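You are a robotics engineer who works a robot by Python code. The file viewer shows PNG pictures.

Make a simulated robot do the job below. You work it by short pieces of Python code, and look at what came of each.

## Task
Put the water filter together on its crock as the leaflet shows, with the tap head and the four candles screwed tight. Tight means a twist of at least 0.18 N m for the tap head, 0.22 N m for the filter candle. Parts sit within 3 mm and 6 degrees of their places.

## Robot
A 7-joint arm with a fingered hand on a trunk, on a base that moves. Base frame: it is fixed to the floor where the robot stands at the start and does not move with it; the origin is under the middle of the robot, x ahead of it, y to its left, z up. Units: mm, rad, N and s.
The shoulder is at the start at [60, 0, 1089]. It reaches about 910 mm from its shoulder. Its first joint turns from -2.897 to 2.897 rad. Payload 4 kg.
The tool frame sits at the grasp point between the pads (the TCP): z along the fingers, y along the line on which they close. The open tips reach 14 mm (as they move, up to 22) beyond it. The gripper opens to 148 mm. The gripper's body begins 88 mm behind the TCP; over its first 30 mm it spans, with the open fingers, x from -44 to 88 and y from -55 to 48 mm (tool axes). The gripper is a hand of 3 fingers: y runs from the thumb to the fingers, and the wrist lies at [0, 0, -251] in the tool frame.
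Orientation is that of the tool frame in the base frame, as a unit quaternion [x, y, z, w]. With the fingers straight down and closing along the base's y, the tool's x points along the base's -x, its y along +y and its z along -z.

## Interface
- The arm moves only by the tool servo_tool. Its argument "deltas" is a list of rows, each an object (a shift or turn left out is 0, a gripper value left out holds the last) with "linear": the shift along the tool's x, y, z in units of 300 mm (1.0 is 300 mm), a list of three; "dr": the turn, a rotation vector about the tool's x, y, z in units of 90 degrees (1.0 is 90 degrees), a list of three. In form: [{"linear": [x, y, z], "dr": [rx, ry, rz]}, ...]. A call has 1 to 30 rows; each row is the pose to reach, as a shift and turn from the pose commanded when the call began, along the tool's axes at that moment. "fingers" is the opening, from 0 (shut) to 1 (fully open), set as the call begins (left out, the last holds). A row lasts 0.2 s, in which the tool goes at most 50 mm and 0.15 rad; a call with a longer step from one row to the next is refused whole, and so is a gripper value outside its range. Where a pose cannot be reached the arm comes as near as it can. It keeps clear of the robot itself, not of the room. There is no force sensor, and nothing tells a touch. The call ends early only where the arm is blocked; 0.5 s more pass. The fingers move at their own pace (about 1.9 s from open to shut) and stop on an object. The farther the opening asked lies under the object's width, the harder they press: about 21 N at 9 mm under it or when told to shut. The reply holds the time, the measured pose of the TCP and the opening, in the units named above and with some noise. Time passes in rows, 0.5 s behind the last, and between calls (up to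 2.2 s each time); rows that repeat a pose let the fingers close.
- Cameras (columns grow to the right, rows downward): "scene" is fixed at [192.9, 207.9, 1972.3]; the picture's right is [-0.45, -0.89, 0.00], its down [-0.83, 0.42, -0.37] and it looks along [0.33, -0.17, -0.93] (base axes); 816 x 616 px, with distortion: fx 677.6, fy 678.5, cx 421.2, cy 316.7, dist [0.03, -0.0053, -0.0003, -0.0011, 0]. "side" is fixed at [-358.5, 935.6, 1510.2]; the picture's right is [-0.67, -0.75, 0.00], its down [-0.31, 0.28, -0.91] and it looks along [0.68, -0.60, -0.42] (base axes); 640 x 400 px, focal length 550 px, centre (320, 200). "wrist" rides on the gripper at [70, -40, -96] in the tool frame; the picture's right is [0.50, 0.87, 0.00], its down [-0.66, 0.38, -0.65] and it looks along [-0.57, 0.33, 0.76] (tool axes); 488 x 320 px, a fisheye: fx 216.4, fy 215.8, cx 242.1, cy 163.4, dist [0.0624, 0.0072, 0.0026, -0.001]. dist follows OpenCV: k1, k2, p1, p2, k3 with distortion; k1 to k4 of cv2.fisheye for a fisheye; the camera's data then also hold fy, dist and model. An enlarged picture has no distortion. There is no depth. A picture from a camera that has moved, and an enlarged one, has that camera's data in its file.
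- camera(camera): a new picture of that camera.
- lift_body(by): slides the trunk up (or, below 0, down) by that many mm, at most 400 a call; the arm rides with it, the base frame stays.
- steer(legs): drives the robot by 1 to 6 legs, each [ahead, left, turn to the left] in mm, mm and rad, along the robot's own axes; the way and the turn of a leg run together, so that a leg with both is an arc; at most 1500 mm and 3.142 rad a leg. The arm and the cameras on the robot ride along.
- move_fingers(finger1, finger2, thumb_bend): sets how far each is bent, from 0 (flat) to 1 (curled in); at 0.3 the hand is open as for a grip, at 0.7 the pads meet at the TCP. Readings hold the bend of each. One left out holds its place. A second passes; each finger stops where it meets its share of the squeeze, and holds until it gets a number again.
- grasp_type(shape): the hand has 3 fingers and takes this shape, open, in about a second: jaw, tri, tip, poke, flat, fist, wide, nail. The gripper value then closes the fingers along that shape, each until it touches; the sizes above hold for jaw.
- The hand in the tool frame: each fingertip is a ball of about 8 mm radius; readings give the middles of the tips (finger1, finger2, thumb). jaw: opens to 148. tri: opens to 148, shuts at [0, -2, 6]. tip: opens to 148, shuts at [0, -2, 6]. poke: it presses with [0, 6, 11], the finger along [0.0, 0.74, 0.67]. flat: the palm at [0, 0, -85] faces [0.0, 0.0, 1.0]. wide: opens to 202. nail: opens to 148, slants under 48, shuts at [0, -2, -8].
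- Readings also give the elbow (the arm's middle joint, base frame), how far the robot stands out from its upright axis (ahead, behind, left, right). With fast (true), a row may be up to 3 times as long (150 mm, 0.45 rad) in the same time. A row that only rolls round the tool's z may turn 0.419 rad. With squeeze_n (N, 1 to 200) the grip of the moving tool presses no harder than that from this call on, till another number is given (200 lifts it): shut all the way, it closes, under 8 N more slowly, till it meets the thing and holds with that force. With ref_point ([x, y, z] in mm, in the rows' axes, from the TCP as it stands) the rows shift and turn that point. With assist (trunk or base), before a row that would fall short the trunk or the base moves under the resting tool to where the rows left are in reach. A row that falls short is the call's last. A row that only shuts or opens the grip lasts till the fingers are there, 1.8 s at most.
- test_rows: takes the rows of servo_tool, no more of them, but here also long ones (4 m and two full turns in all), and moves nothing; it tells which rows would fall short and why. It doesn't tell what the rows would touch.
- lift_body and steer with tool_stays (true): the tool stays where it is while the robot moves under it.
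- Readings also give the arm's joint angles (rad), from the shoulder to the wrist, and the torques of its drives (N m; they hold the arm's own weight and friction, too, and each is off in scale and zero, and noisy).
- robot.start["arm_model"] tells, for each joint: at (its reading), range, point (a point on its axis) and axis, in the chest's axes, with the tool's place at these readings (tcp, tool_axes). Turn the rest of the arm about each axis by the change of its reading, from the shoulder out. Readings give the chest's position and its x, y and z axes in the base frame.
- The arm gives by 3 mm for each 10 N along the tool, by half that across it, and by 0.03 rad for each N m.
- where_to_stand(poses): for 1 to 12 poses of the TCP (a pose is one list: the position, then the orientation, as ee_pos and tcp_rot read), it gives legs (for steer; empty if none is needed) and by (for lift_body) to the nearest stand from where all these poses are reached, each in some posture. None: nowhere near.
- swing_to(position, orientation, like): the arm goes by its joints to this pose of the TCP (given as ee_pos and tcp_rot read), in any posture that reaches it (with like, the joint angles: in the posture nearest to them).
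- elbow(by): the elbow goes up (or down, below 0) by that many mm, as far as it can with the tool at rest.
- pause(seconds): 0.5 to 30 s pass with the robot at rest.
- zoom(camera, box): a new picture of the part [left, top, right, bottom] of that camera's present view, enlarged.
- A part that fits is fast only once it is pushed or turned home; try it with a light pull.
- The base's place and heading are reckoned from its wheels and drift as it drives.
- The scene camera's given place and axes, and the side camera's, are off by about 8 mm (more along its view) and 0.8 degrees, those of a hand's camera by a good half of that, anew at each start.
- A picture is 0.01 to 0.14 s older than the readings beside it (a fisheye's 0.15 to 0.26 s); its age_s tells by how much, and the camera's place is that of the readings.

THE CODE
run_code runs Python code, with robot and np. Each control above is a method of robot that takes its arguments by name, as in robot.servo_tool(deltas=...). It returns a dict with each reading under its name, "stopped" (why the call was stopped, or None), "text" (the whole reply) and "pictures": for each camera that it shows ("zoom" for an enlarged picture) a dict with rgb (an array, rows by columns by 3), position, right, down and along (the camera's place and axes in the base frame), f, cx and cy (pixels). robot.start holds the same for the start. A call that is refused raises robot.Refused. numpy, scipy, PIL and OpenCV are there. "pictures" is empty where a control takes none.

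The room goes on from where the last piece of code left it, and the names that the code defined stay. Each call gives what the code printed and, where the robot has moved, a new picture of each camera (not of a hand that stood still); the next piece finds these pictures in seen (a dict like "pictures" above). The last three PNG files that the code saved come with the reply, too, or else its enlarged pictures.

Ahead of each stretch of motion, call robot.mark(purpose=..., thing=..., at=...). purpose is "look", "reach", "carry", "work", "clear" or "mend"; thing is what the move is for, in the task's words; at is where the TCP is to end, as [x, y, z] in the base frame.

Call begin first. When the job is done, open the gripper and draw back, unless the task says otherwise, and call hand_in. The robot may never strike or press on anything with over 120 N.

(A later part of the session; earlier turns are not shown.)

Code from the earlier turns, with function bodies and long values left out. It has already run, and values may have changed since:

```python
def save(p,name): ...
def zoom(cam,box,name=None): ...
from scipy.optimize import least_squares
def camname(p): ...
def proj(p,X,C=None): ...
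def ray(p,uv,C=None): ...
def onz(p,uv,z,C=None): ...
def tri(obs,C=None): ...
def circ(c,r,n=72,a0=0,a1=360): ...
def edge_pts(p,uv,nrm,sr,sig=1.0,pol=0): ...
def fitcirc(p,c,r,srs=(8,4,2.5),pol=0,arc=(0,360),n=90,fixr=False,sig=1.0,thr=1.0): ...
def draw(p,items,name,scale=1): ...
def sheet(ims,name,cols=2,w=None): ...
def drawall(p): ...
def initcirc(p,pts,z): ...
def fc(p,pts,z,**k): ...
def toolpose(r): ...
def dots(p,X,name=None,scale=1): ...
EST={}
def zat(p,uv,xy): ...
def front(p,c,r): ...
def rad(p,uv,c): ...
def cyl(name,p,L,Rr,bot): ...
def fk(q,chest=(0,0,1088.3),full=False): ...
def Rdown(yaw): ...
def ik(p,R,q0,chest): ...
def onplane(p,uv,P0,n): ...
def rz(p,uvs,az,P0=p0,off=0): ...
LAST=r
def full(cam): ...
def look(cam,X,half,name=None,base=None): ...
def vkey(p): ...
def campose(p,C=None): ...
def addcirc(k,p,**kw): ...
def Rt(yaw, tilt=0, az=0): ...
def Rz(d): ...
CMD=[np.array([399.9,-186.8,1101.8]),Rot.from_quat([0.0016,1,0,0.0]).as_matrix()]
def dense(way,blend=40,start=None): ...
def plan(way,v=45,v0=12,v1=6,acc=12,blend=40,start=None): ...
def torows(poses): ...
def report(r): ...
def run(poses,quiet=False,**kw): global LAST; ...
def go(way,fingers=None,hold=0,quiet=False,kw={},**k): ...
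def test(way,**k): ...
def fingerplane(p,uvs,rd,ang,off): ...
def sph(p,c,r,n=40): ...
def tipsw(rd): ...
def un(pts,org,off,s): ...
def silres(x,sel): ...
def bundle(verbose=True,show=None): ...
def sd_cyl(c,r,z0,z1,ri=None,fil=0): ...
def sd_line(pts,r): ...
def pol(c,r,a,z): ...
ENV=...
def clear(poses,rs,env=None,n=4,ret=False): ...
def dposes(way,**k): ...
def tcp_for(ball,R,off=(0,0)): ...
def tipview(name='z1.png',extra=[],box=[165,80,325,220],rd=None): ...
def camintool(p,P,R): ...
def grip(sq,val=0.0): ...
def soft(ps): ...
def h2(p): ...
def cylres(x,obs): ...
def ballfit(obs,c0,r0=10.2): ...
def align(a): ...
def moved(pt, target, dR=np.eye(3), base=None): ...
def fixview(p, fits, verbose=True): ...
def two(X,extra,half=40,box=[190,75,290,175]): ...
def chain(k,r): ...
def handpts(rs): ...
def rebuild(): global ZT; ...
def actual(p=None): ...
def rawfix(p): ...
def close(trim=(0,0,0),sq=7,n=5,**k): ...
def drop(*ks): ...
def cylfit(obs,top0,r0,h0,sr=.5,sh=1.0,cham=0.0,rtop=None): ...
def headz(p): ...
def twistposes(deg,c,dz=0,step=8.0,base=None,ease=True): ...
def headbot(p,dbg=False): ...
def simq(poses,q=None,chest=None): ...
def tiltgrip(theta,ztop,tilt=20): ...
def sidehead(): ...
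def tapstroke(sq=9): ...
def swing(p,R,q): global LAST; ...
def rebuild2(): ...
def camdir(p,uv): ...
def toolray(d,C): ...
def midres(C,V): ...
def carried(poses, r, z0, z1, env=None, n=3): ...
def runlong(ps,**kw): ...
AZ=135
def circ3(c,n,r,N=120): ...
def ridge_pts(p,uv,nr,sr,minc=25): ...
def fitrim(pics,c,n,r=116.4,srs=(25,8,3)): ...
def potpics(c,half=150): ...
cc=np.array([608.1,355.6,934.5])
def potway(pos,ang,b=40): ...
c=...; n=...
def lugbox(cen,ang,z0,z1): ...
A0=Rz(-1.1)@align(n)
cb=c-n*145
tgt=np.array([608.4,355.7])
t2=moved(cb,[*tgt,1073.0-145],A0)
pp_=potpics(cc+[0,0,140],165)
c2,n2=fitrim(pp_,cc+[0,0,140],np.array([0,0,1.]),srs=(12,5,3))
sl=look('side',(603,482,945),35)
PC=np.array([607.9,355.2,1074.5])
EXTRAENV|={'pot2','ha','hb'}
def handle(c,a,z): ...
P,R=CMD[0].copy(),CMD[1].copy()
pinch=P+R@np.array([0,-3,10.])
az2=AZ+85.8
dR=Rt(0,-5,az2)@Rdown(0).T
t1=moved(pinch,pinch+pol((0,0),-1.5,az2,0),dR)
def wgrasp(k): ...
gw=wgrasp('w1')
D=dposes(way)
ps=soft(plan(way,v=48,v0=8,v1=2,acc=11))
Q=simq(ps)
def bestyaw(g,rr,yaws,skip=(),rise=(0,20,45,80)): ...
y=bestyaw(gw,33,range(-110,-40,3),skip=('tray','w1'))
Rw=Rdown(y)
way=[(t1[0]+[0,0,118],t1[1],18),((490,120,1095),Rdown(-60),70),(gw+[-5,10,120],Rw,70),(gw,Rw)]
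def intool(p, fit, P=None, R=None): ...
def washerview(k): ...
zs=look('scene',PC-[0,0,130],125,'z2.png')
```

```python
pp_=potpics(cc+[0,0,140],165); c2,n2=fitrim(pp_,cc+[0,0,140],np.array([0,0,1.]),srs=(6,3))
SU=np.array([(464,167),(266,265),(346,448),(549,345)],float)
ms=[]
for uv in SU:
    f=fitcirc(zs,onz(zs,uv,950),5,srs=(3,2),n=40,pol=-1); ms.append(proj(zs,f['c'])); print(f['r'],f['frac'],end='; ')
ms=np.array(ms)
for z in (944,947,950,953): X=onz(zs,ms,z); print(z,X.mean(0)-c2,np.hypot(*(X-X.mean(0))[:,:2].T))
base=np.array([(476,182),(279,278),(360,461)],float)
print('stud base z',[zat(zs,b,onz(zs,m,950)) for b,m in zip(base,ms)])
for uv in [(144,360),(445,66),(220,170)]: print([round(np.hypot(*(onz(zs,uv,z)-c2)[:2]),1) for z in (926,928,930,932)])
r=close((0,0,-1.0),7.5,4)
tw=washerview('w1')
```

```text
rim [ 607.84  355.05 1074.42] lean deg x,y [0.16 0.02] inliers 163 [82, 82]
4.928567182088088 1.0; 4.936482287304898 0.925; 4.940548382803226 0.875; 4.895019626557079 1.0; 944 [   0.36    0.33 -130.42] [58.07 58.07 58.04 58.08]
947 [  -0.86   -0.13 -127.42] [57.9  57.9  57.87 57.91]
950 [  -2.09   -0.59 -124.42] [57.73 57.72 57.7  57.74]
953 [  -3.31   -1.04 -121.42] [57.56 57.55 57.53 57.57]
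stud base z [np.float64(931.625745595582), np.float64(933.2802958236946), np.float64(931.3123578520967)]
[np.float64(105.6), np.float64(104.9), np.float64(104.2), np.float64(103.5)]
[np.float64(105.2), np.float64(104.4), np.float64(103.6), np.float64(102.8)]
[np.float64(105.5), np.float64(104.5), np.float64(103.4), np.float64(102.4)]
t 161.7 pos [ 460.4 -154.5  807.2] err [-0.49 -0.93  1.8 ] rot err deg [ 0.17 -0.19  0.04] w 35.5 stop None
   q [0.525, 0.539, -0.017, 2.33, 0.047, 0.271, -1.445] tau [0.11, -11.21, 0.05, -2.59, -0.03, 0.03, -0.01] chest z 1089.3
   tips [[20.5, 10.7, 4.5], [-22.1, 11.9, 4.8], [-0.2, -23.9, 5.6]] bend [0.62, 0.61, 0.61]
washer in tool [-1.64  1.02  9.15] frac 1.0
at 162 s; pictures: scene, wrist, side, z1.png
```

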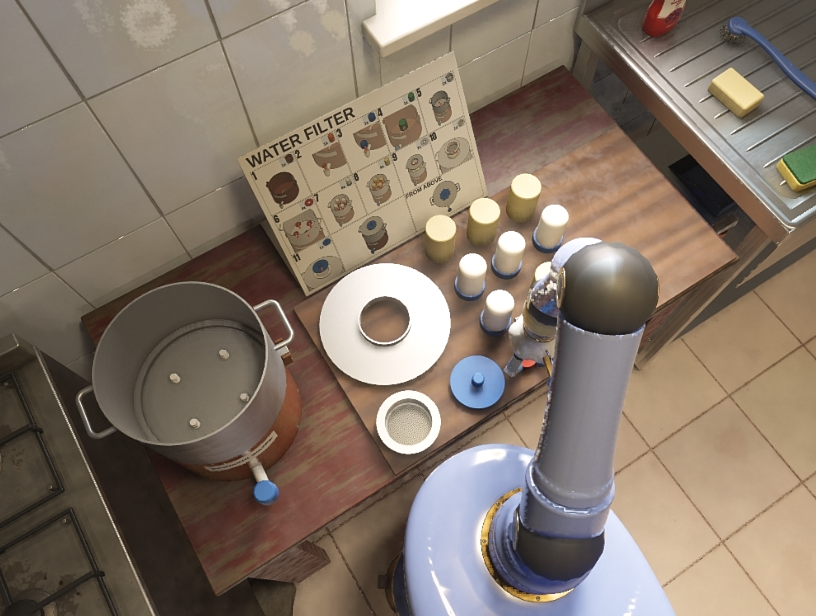

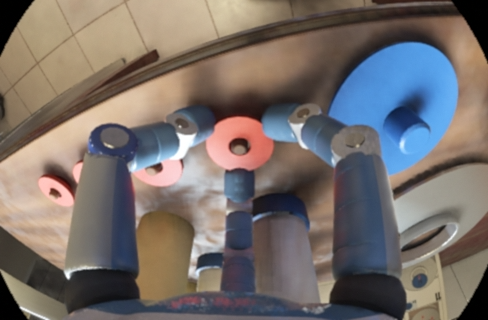

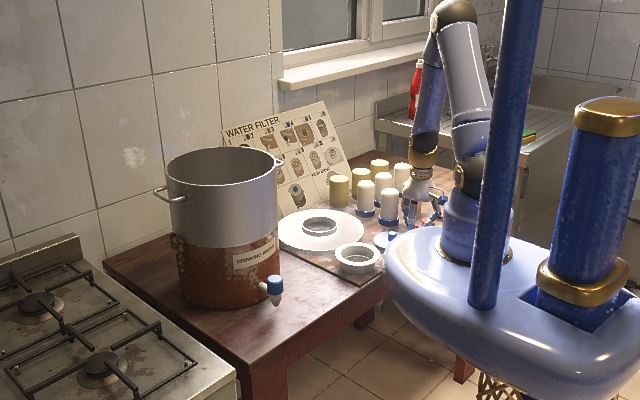

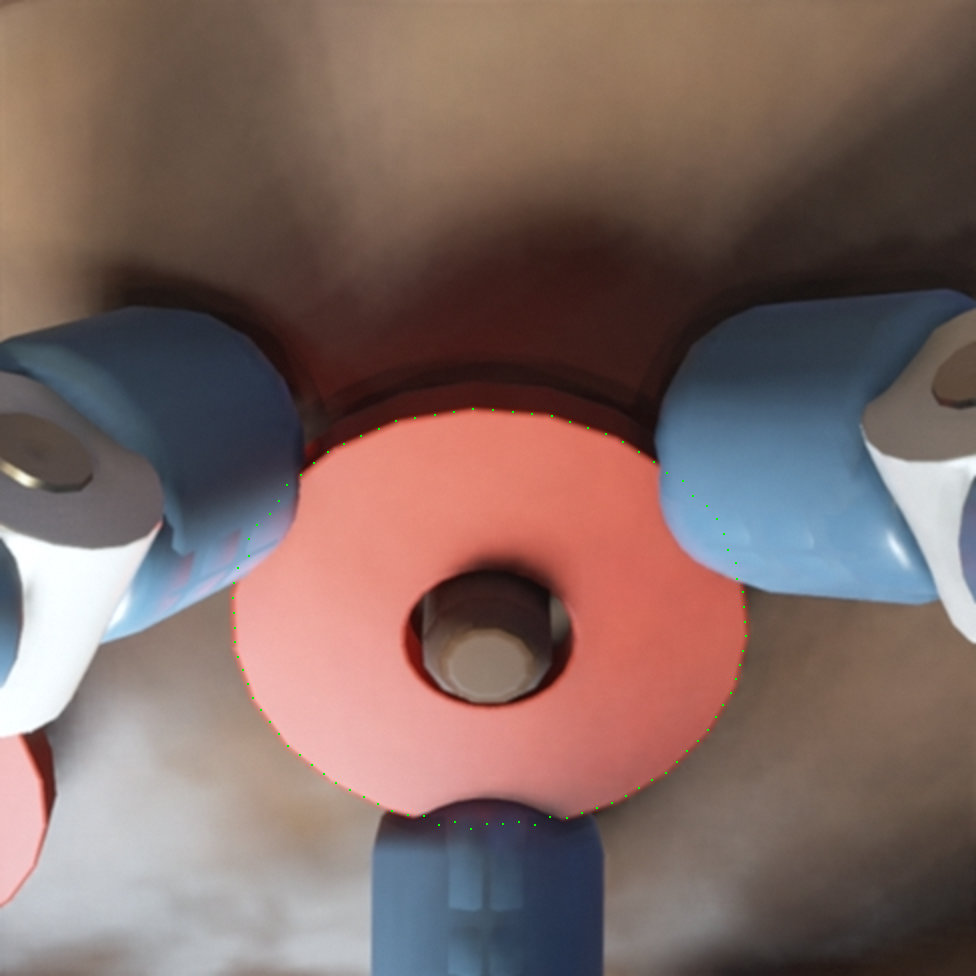

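```python
PC=c2.copy(); PC[:2]=(607.9,355.1)
Xs=onz(zs,ms,945.3); ST={317:Xs[0],47:Xs[1],137:Xs[2],227:Xs[3]}; print(ST)
ZF=928.5
ENV['pot2']=sd_cyl(PC,118,934,PC[2],114.8); ENV['floor']=sd_cyl(PC,114,900,ZF); ENV['step']=sd_cyl(PC,118,900,ZF+10,104); EXTRAENV|={'floor','step'}
for k,v in ST.items(): ENV['st%d'%k]=sd_cyl(v,5,ZF,v[2]); EXTRAENV.add('st%d'%k)
def staz(k): return np.degrees(np.arctan2(*(ST[k]-PC)[1::-1]))%360
def washer_way(k,yaw,tw,tilt=2.5,hover=22):
    az=staz(k); Rk=Rt(yaw,tilt,az+180); P,R=CMD[0].copy(),CMD[1].copy()
    hov=ST[k]+[0,0,hover+4]-Rk@tw; y0=np.degrees(np.arctan2(-R[0,1],R[1,1]))
    inw=pol((0,0),-1,az,0)
    return [(P+[0,0,70],R,35),((P[0]+15,P[1]+110,1020),Rdown(y0+.3*(yaw-y0)),90),((520,190,1130),Rdown(y0+.7*(yaw-y0)),70),(np.r_[hov[:2],1125]+inw*25,Rk,45),(hov+inw*5+[0,0,45],Rk,25),(hov,Rk)]
drop('w1')
way=washer_way(47,staz(47)-90,tw)
clear(dposes(way)[2:],25.5,n=5)
ps=soft(plan(way,v=48,v0=5,v1=1.5,acc=11)); print(len(ps)); Q=simq(ps); print(Q[-1])
```

```text
{317: array([650.32, 315.87, 945.3 ]), 47: array([646.97, 397.82, 945.3 ]), 137: array([565.05, 394.47, 945.3 ]), 227: array([568.34, 312.54, 945.3 ])}
[(4.3, 'pot2', 'box', 58), (8.9, 'c4', 'f1p', 0), (15.8, 'ha', 'f0p', 56), (23.1, 'st47', 'f1d', 58), (27.5, 'cap', 'f0d', 0)]
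24
q min [-0.49 -0.08 -0.04  0.91 -0.32  0.3  -1.43] 
q max [0.51 0.86 0.48 2.34 0.04 1.54 0.02 0.  ] 
max step [0.1  0.15 0.07 0.23 0.06 0.12 0.13]
[-0.49  0.86  0.41  1.04 -0.32  1.26  0.02  0.  ]
at 162 s; pictures: none, as the robot has not moved
```

```python
robot.mark(purpose='carry',thing='red washer 1',at=(ST[47]+[0,0,5]).round().tolist())
r=run(ps,fingers=0.0,squeeze_n=9)
def studview(k,box=[190,55,290,190]):
    p=zoom('wrist',box); P,R=actual(p); w=P+R@tw
    draw(p,[circ(ST[k],5,24),circ(ST[k]-[0,0,ST[k][2]-ZF],5,24),(circ3(w,-R[:,2],19.9,60),(0,255,255))],'z1.png',2); return p
ws1=studview(47)
```

```text
t 166.7 pos [644.7 397.8 981.2] err [-0.1  -0.08  0.8 ] rot err deg [-0.08 -0.1  -0.12] w 34.8 stop None
   q [-0.49, 0.852, 0.408, 1.045, -0.319, 1.257, 0.028] tau [0.39, -17.01, 1.83, -5.9, -0.07, 0.05, -0.03] chest z 1089.3
   tips [[19.9, 11.7, 6.6], [-22.1, 11.9, 4.8], [-0.2, -23.9, 5.6]] bend [0.62, 0.61, 0.61]
at 167 s; pictures: scene, wrist, side, z1.png
```

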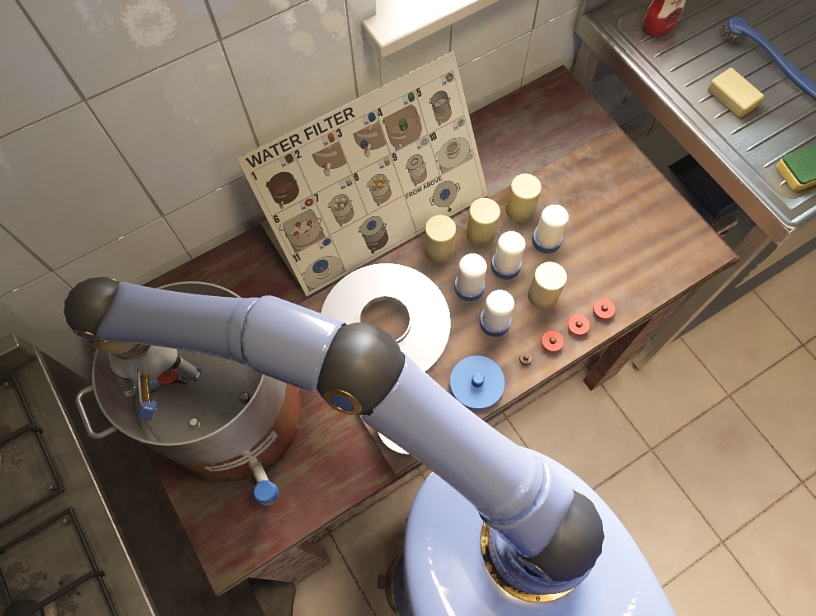

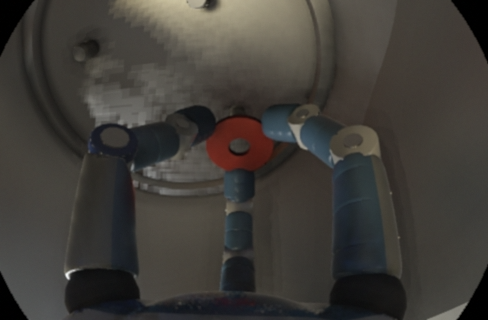

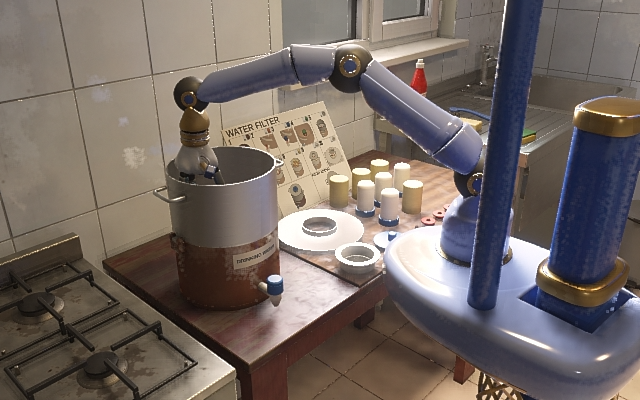

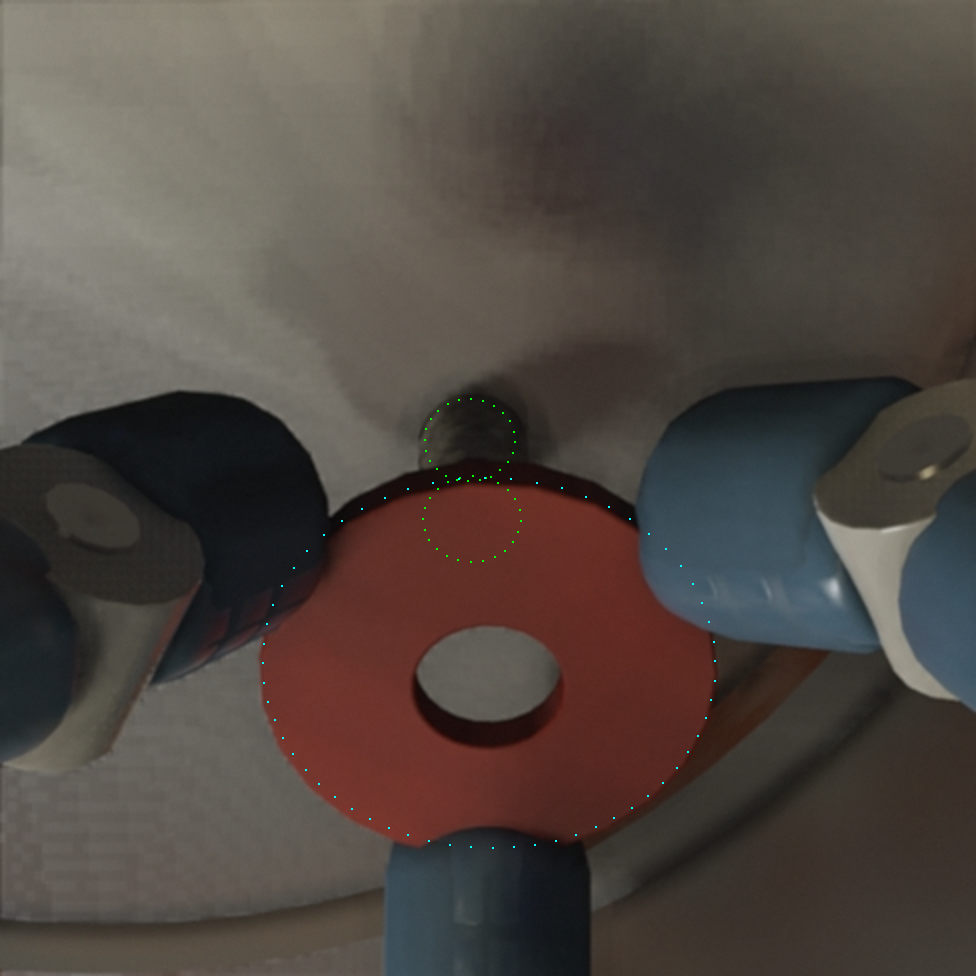

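```python
def enh(p,lo=1,hi=99.5):
    q=dict(p); im=p['rgb'].astype(float); a,b=np.percentile(im,[lo,hi]); q['rgb']=(np.clip((im-a)/(b-a),0,1)**.7*255).astype(np.uint8); return q
wf=full('wrist'); ims=[]; SP={}
for k in (47,137,227):
    p=look('wrist',ST[k]-[0,0,9],18,base=wf); SP[k]=p
    ims.append(draw(enh(p),[circ(ST[k],5,24),(circ(ST[k]-[0,0,ST[k][2]-ZF],5,24),(255,0,0))],None))
sheet(ims,'z1.png',cols=3)
zs2=look('scene',ST[47]+[0,0,20],45); P,R=actual(ws1); draw(zs2,[circ(ST[47],5,24),(circ3(P+R@tw,-R[:,2],19.9,60),(0,255,255))],'z2.png')
print('washer - stud',P+R@tw-ST[47])
```

```text
washer - stud [ 0.42  1.03 27.1 ]
at 167 s; pictures: z1.png, z2.png
```

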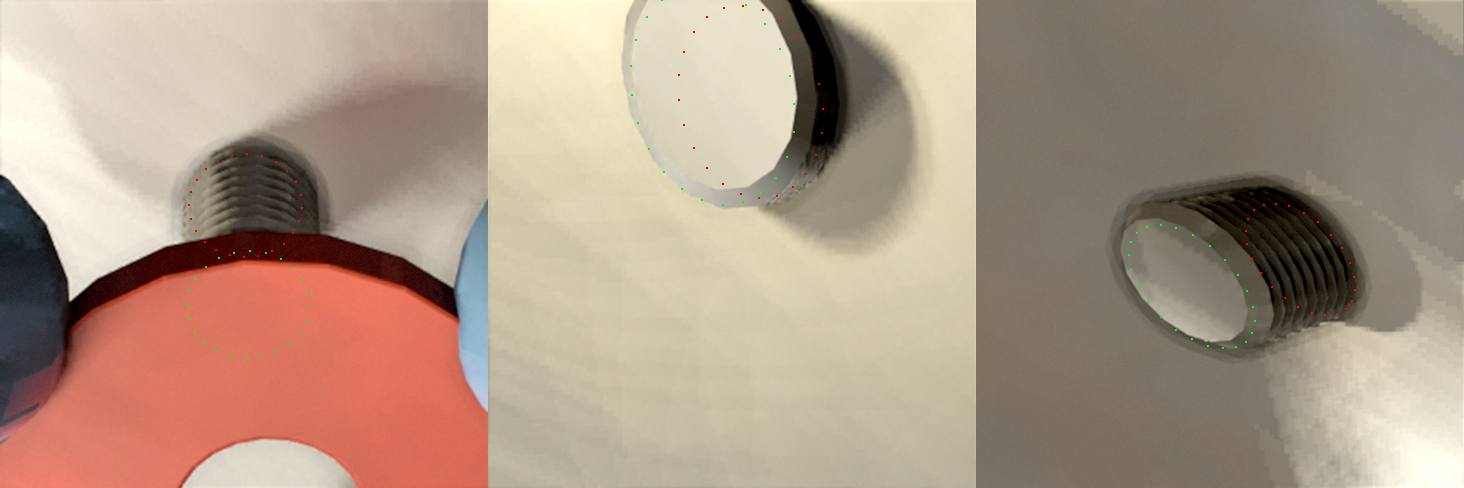

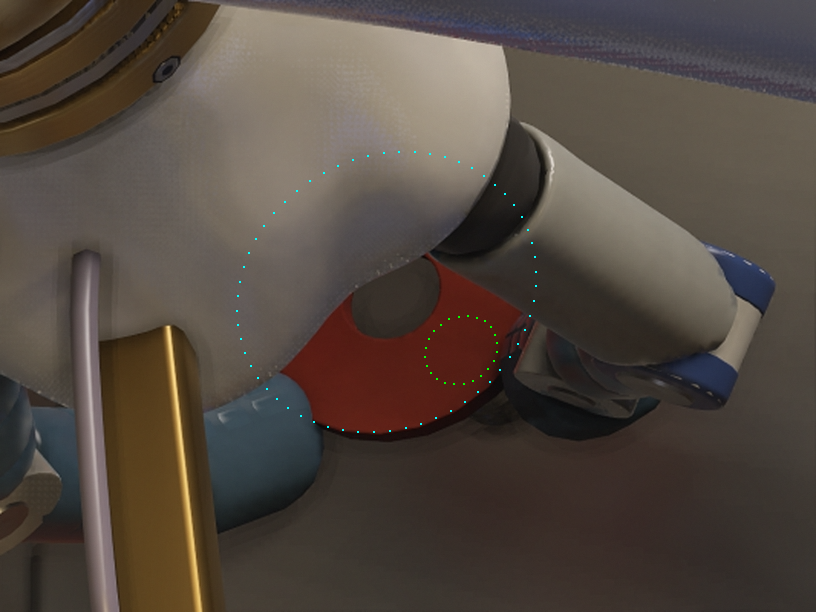

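```python
idx={317:0,47:1,137:2,227:3}
def studfits(wf,ks,verbose=True):
    out=[]
    for k in ks:
        uv=proj(wf,ST[k]); 
        if not (4<uv[0]<484 and 0<uv[1]<316): continue
        p=look('wrist',ST[k]-[0,0,4],16,base=wf); q=enh(p)
        try: f=fitcirc(q,ST[k],4.9,srs=(14,8,4,3),n=48,fixr=True,thr=2.5,sig=1.5)
        except Exception as e: print(k,'no fit'); continue
        if verbose: print(k,'d',(f['c']-ST[k])[:2],'frac',round(f['frac'],2),'rms',round(f['rms'],2))
        out.append((k,f))
    return out
sf_=studfits(wf,(137,227))
for k,f in sf_: print(k,tri([(zs,ms[idx[k]]),(f['p'],proj(f['p'],f['c']))]))
sheet([draw(f['p'],[f],None) for k,f in sf_],'z1.png')
```

```text
227 d [-0.68 -0.25] frac 1.0 rms 1.04
227 (array([567.89, 312.57, 945.85]), [0.2, 0.2])
at 167 s; pictures: z1.png
```

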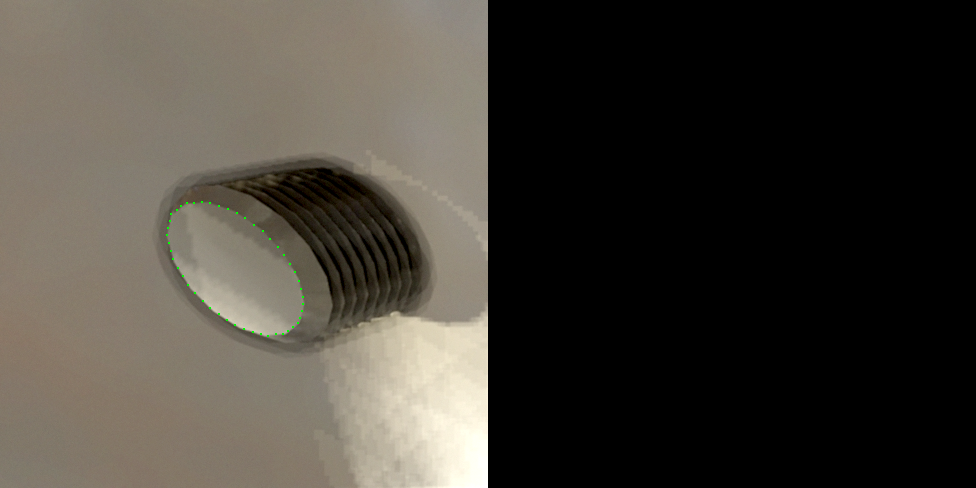

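```python
P,R=CMD[0].copy(),CMD[1].copy(); d=np.array([-1.0,-1.2,0])
r=run(soft(plan([(P+d+[0,0,-17],R,3),(P+d+[0,0,-30.6],R)],v=7,v0=4,v1=1.5,acc=2)))
ws2=studview(47)
```

```text
t 168.6 pos [644.9 397.6 950.1] err [1.1  0.92 0.3 ] rot err deg [-0.19 -0.06 -0.16] w 34.6 stop None
   q [-0.485, 0.874, 0.4, 1.105, -0.326, 1.178, 0.037] tau [0.1, -17.11, 1.88, -5.44, -0.07, 0.0, 0.02] chest z 1089.3
   tips [[20.5, 11.9, 6.3], [-22.1, 11.9, 4.8], [-0.2, -23.9, 5.6]] bend [0.62, 0.61, 0.61]
at 169 s; pictures: scene, wrist, side, z1.png
```

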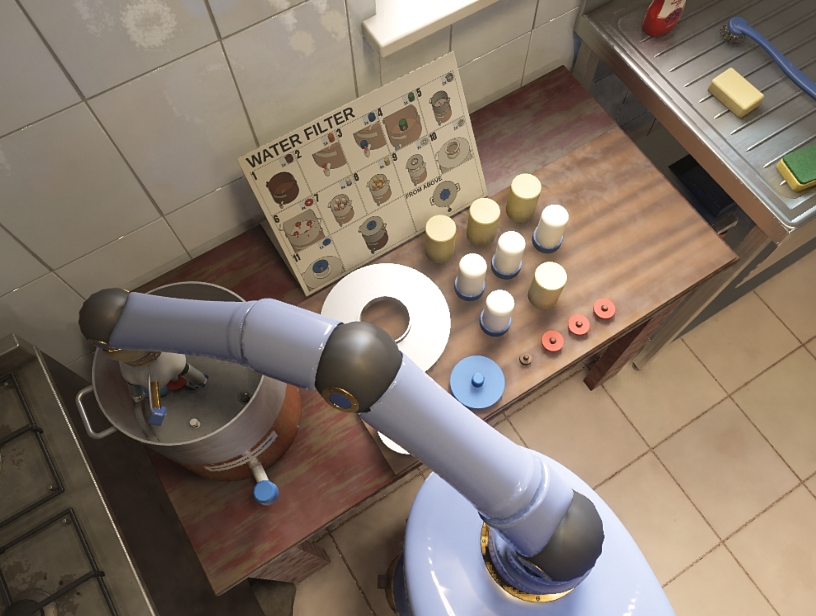

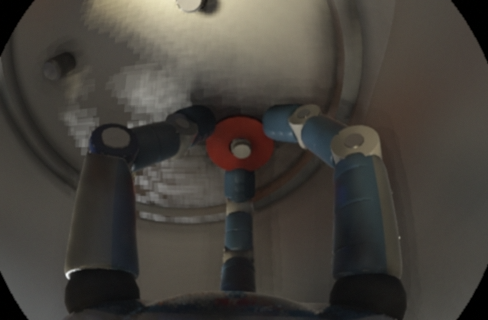

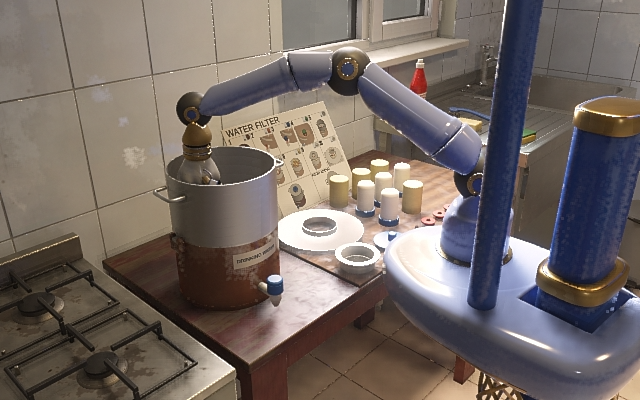

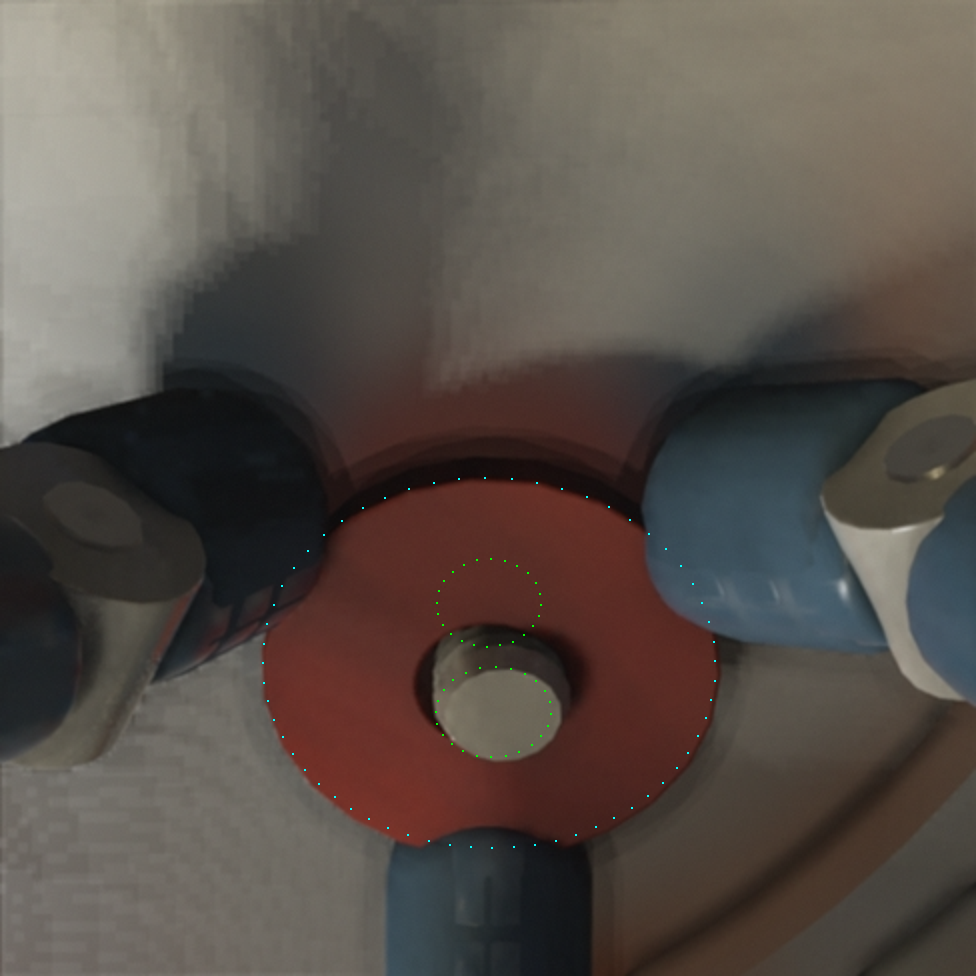

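```python
def out_of_pot(k,goal,Rg,z=1112):
    P,R=CMD[0].copy(),CMD[1].copy(); y0=np.degrees(np.arctan2(-R[0,1],R[1,1])); y1=np.degrees(np.arctan2(-Rg[0,1],Rg[1,1])); inw=pol((0,0),-1,staz(k),0)
    return [(P+[0,0,45]+inw*4,R,20),(np.r_[P[:2],z+12]+inw*22,R,40),((515,170,z+5),Rdown(y0+.4*(y1-y0)),60),(goal+[-5,15,125],Rg,70),(goal,Rg)]
def fetch_washer(k,key,n,yaws=range(-110,-30,3)):
    gw=wgrasp(key)-[0,0,.7]; y=bestyaw(gw,33,yaws,skip=('tray',key)); way=out_of_pot(k,gw,Rdown(y))
    o=clear(dposes(way),32.5,ret=True); print(o[:5]); assert [x for x in o if x[1] not in ('tray','floor')][0][0]>2
    robot.mark(purpose='clear',thing='red washer %d'%(n-1),at=(CMD[0]+[0,0,150]).round().tolist())
    grip(9,49/148)
    robot.mark(purpose='reach',thing='red washer %d'%n,at=gw.round().tolist())
    ps=soft(plan(way,v=48,v0=8,v1=1.5,acc=12)); r=run(ps)
    zs_=look('scene',PC-[0,0,130],110,'z2.png')
    return washerview(key)
ENV['pin1']=sd_cyl(EST['w1'],5,780,803); EXTRAENV.add('pin1')
tw=fetch_washer(47,'w2',2)
```

```text
[(9.0, -74, 'pin1', 'f0d'), (7.4, -77, 'w3', 'f1d'), (7.1, -71, 'pin1', 'f0d')]
[(-0.1, 'tray', 'f0d', 60), (0.0, 'floor', 'f2d', 0), (4.7, 'w2', 'f2d', 60), (5.7, 'pot2', 'box', 0), (9.1, 'pin1', 'f0d', 60)]
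t 169.7 pos [644.9 397.7 950.2] err [1.1  1.02 0.4 ] rot err deg [-0.12 -0.21 -0.27] w 49.6 stop None
   q [-0.485, 0.873, 0.4, 1.105, -0.326, 1.178, 0.037] tau [-0.04, -17.41, 2.05, -5.74, -0.03, 0.0, -0.01] chest z 1089.3
   tips [[27.7, 15.9, 5.5], [-27.5, 15.8, 5.8], [-0.3, -32.2, 6.5]] bend [0.57, 0.57, 0.56]
t 175.2 pos [ 467.7 -213.   805.6] err [ 0.87  0.28 -0.06] rot err deg [-0.16 -0.02  0.17] w 50.0 stop None
   q [0.576, 0.597, -0.105, 2.192, 0.166, 0.358, -1.105] tau [0.48, -11.93, -0.09, -2.88, 0.02, -0.03, -0.03] chest z 1089.3
   tips [[27.7, 15.9, 5.5], [-27.5, 15.8, 5.8], [-0.3, -32.2, 6.5]] bend [0.57, 0.57, 0.56]
washer in tool [-0.66 -0.73  8.8 ] frac 1.0
at 175 s; pictures: scene, wrist, side, z2.png, z1.png
```

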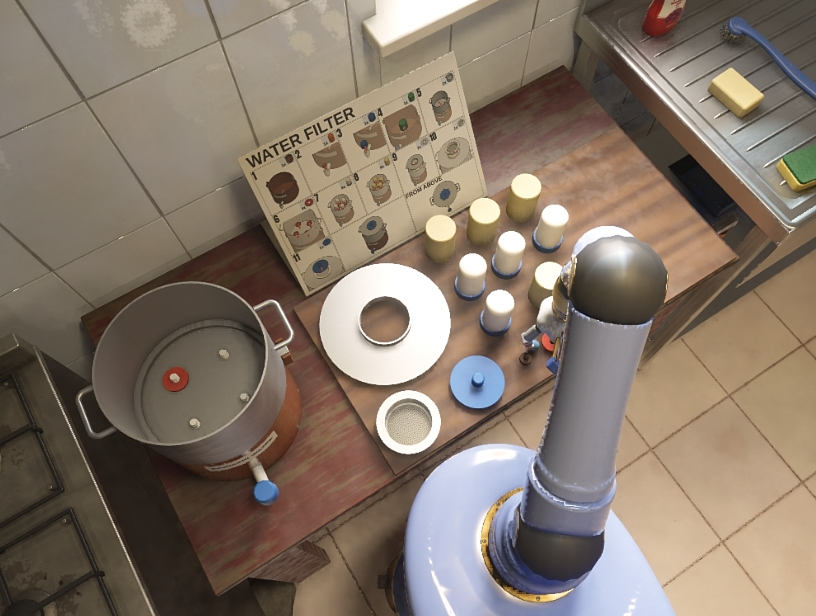

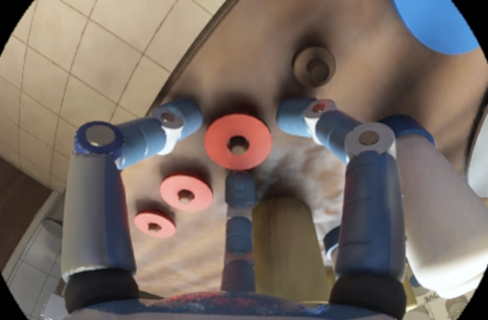

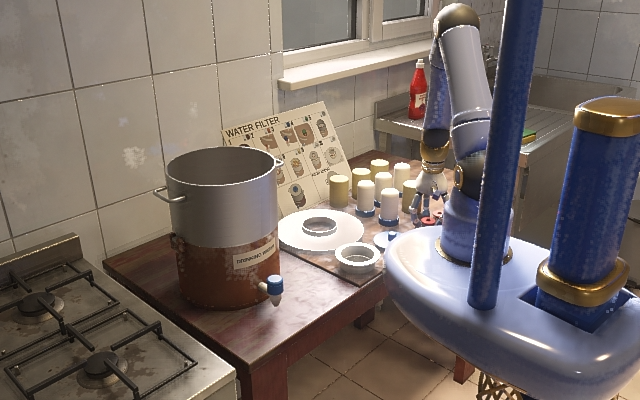

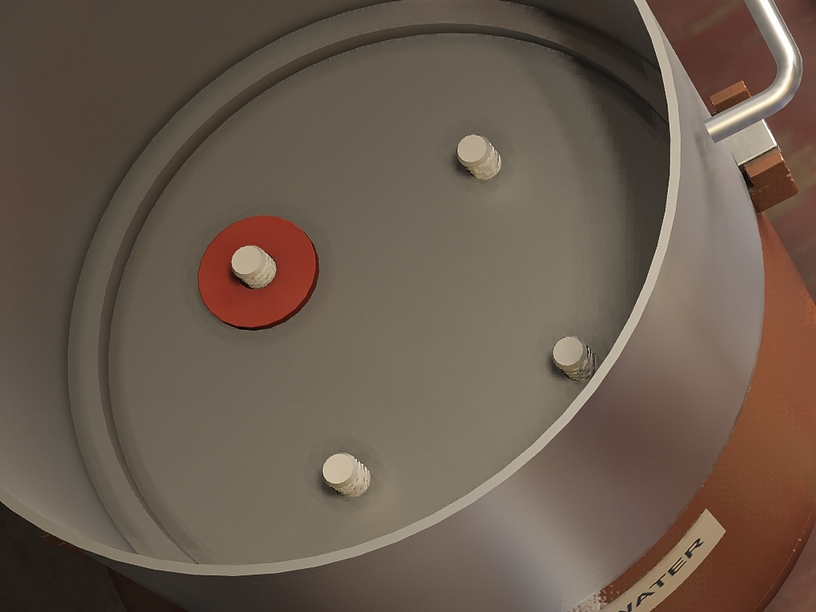

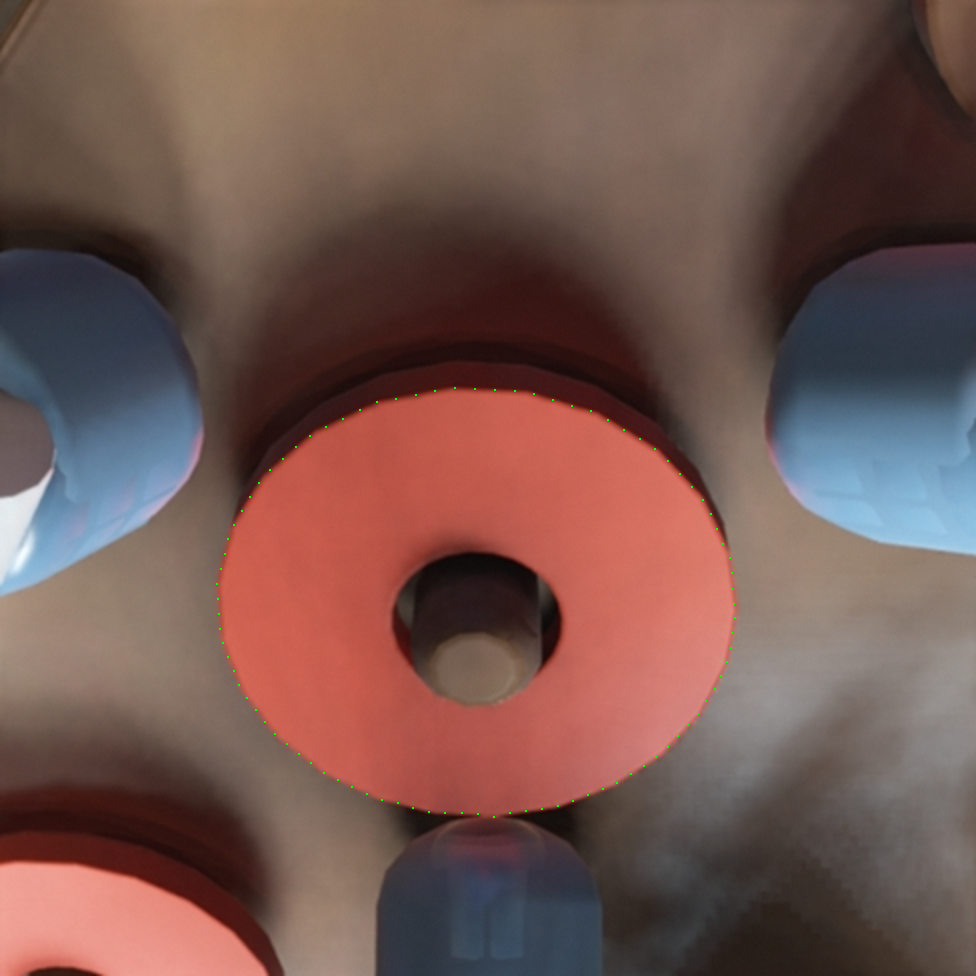

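```python
zs_=look('scene',ST[47],40); f=fitcirc(zs_,ST[47]-[0,0,13],19.9,srs=(12,5,3)); print('washer top z',zat(zs_,proj(zs_,f['c']),ST[47]),f['r'])
def place_washer(key,k,yaw,n,tilt=2.5):
    global tw
    close(CMD[1]@np.array([tw[0]+.6,tw[1]-.4,0])*.8+[0,0,-max(0,tw[2]-9.6)],7.5,4,quiet=True)
    tw=washerview(key); drop(key); ENV['pin%d'%n]=sd_cyl(EST[key],5,780,803); EXTRAENV.add('pin%d'%n)
    assert LAST['width']>30 and np.hypot(*tw[:2])<4,(LAST['width'],tw)
    way=washer_way(k,yaw,tw,tilt=tilt,hover=5)
    o=clear(dposes(way)[2:],25.5,ret=True); print(o[:4]); assert [x for x in o if x[1] not in ('tray','floor')][0][0]>2
    ps=soft(plan(way,v=48,v0=5,v1=1.5,acc=11)); Q=simq(ps); assert Q[:,7].max()<1
    robot.mark(purpose='carry',thing='red washer %d'%n,at=(ST[k]+[0,0,5]).round().tolist())
    run(ps,fingers=0.0,squeeze_n=9)
    p=zoom('wrist',[215,118,265,168]); P,R=actual(p); w=P+R@tw
    draw(enh(p),[circ(ST[k],5,24),(circ3(w,-R[:,2],6.55,40),(0,255,255))],'z1.png',2); print('washer - stud',w-ST[k]); return p
wv=place_washer('w2',317,staz(317)-450,2)
```

```text
washer top z 931.6247617033032 20.549039946934872
washer in tool [ 0.74 -0.05  7.86] frac 1.0
[(3.7, 'pot2', 'box', 58), (11.6, 'hb', 'box', 58), (12.4, 'floor', 'f2d', 58), (13.1, 'sl4', 'f1p', 0)]
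q min [-0.46 -0.07 -0.18  1.05 -0.25  0.38 -1.1 ] 
q max [0.57 0.73 0.36 2.22 0.16 1.48 1.48 0.  ] 
max step [0.09 0.15 0.08 0.22 0.05 0.11 0.19]
t 182.0 pos [648.7 314.9 961.8] err [-0.9  -0.63 -0.36] rot err deg [0.11 0.02 0.2 ] w 34.7 stop None
   q [-0.414, 0.728, 0.295, 1.309, -0.26, 1.133, 1.487] tau [-0.03, -15.79, 1.43, -5.61, -0.05, -0.08, 0.01] chest z 1089.0
   tips [[20.8, 12.2, 6.3], [-21.7, 12.1, 5.4], [-0.5, -22.8, 5.6]] bend [0.61, 0.61, 0.61]
washer - stud [-0.64  1.13  9.8 ]
at 182 s; pictures: scene, wrist, side, z1.png
```

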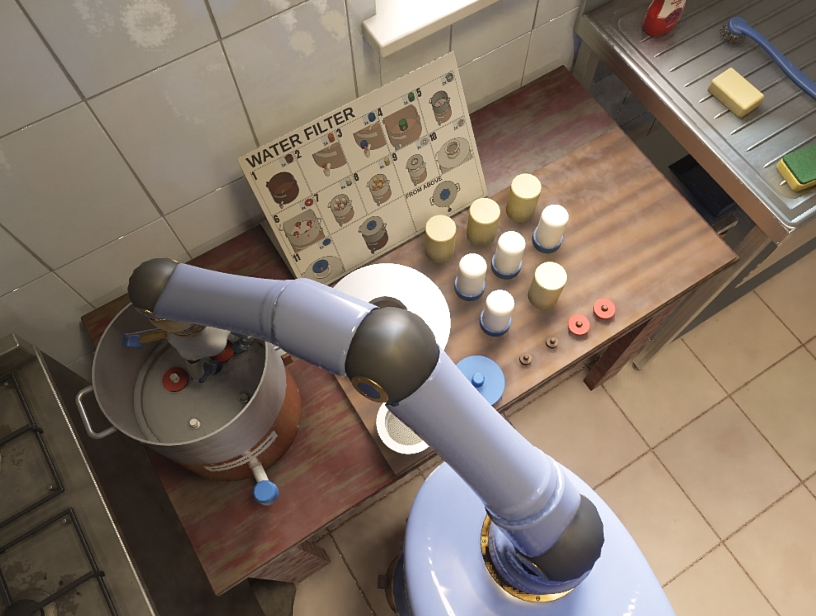

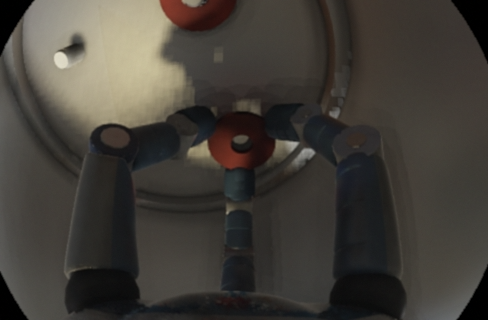

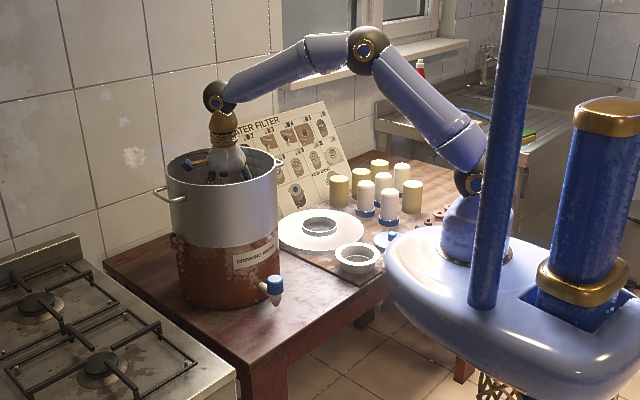

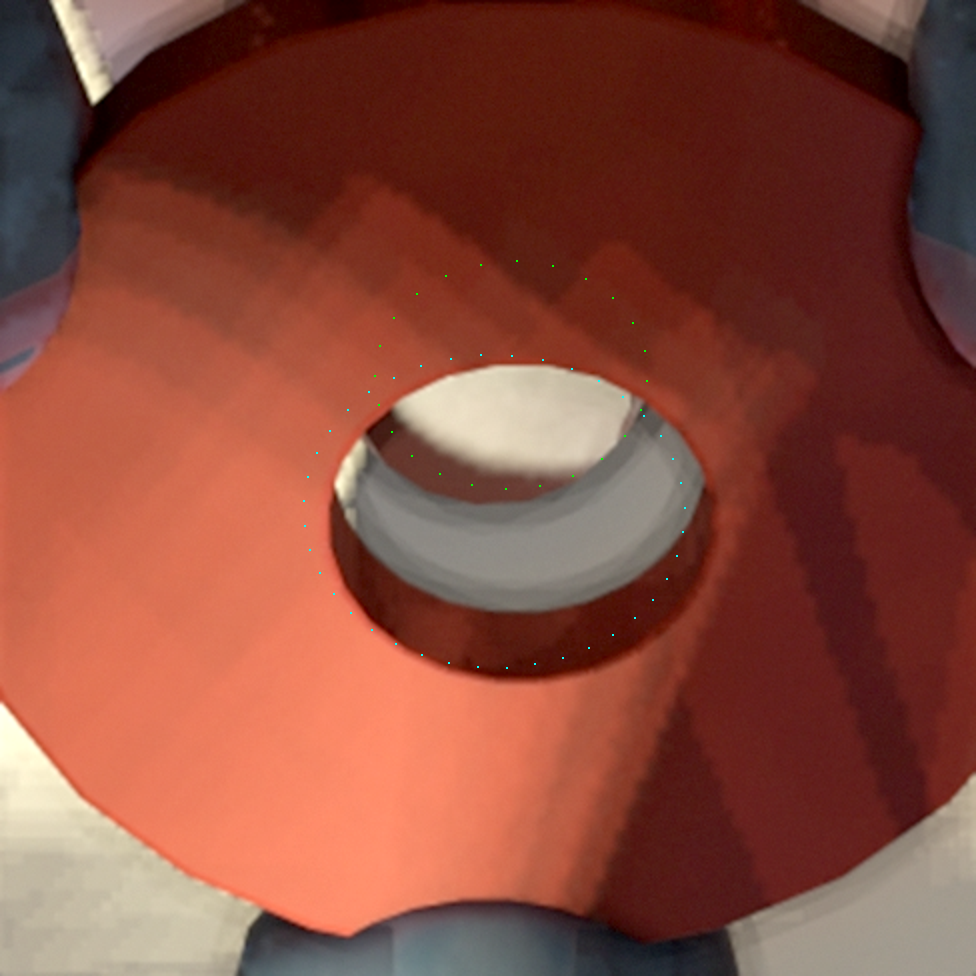

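```python
def washer_vs_stud(p,k,studpts):
    global tw
    P,R=actual(p); w=P+R@tw
    f=fitcirc(p,w,6.55,srs=(20,8,4),n=60,thr=2.5,fixr=True)
    q=zoom('wrist',[180,70,300,190]); g=fitcirc(q,f['c'],19.93,srs=(8,4,2.5),thr=1.5); o,_=campose(p)
    wc=o+(f['c']-o)*19.93/g['r']; tw=R.T@(wc-P)
    X=onz(p,h2(studpts),ST[k][2]-1); s=least_squares(lambda v:np.hypot(X[:,0]-v[0],X[:,1]-v[1])-5.9,ST[k][:2])
    d=np.r_[s.x,ST[k][2]]-(wc+R[:,2]*4)
    print('hole fit',round(f['frac'],2),'tw',tw,'stud seen at',s.x-ST[k][:2],'res',s.fun.round(2),'move',d); return d
d=washer_vs_stud(wv,317,[(368,435),(420,485),(500,503),(580,480),(645,405)])
```

```text
hole fit 0.68 tw [1.26 0.61 7.23] stud seen at [-0.49 -0.2 ] res [-0.26  0.05  0.15 -0.   -0.21] move [-0.8  -1.16 -6.47]
at 182 s; pictures: 254_zoom.png
```

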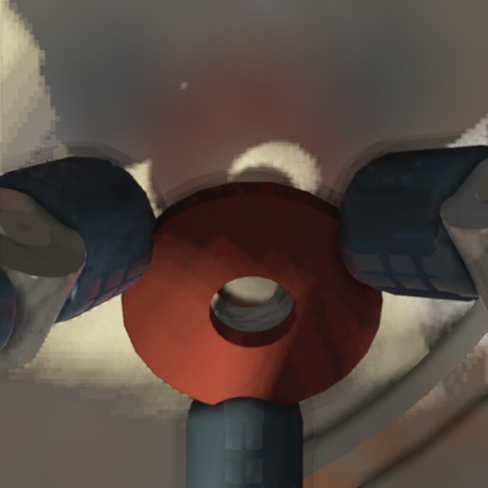

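```python
P,R=actual(wv); w=P+R@tw
hc,hr=initcirc(wv,h2([(330,520),(716,520),(520,364),(520,682)]),w[2]); print(hc-w,hr)
sc_,sr_=initcirc(wv,h2([(368,435),(420,485),(500,503),(580,480),(645,405)]),ST[317][2]-.5); print(sc_-ST[317],sr_)
d2=sc_-(hc+R[:,2]*4); print(d2)
```

```text
[ 0.12 -0.2   0.  ] 6.68742273162332
[-0.49 -0.42 -0.5 ] 5.446084143898647
[-0.92 -1.17 -6.97]
at 182 s; pictures: none, as the robot has not moved
```

```python
def thread(d,k):
    P,R=CMD[0].copy(),CMD[1].copy(); dz=d[2]-4-(ST[k][2]-(928.3+21.6-tw[2]+.8)); l=np.array([d[0],d[1],0]); print('down',dz)
    rows=[(P+l*.8+[0,0,-1.5],R),(P+l+[0,0,-3.5],R)]; z=-3.5
    while z-3>dz+.6: z-=3; rows.append((P+l+[0,0,z],R))
    rows+=[(P+l+[0,0,dz+.4],R),(P+l+[0,0,dz],R)]
    run(rows); p=zoom('wrist',[195,95,285,185]); draw(enh(p),[],'z1.png',1)
thread(np.array([-.85,-1.17,-6.5]),317)
```

```text
down -12.328060970080742
t 183.6 pos [648.9 315.1 950.1] err [0.15 0.74 0.27] rot err deg [0.11 0.02 0.2 ] w 33.8 stop None
   q [-0.414, 0.737, 0.29, 1.33, -0.262, 1.103, 1.491] tau [0.79, -16.18, 1.24, -5.09, -0.05, 0.34, -0.04] chest z 1089.0
   tips [[21.4, 12.4, 6.4], [-20.8, 13.1, 6.2], [-0.2, -24.0, 5.9]] bend [0.61, 0.61, 0.61]
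at 184 s; pictures: scene, wrist, side, z1.png
```

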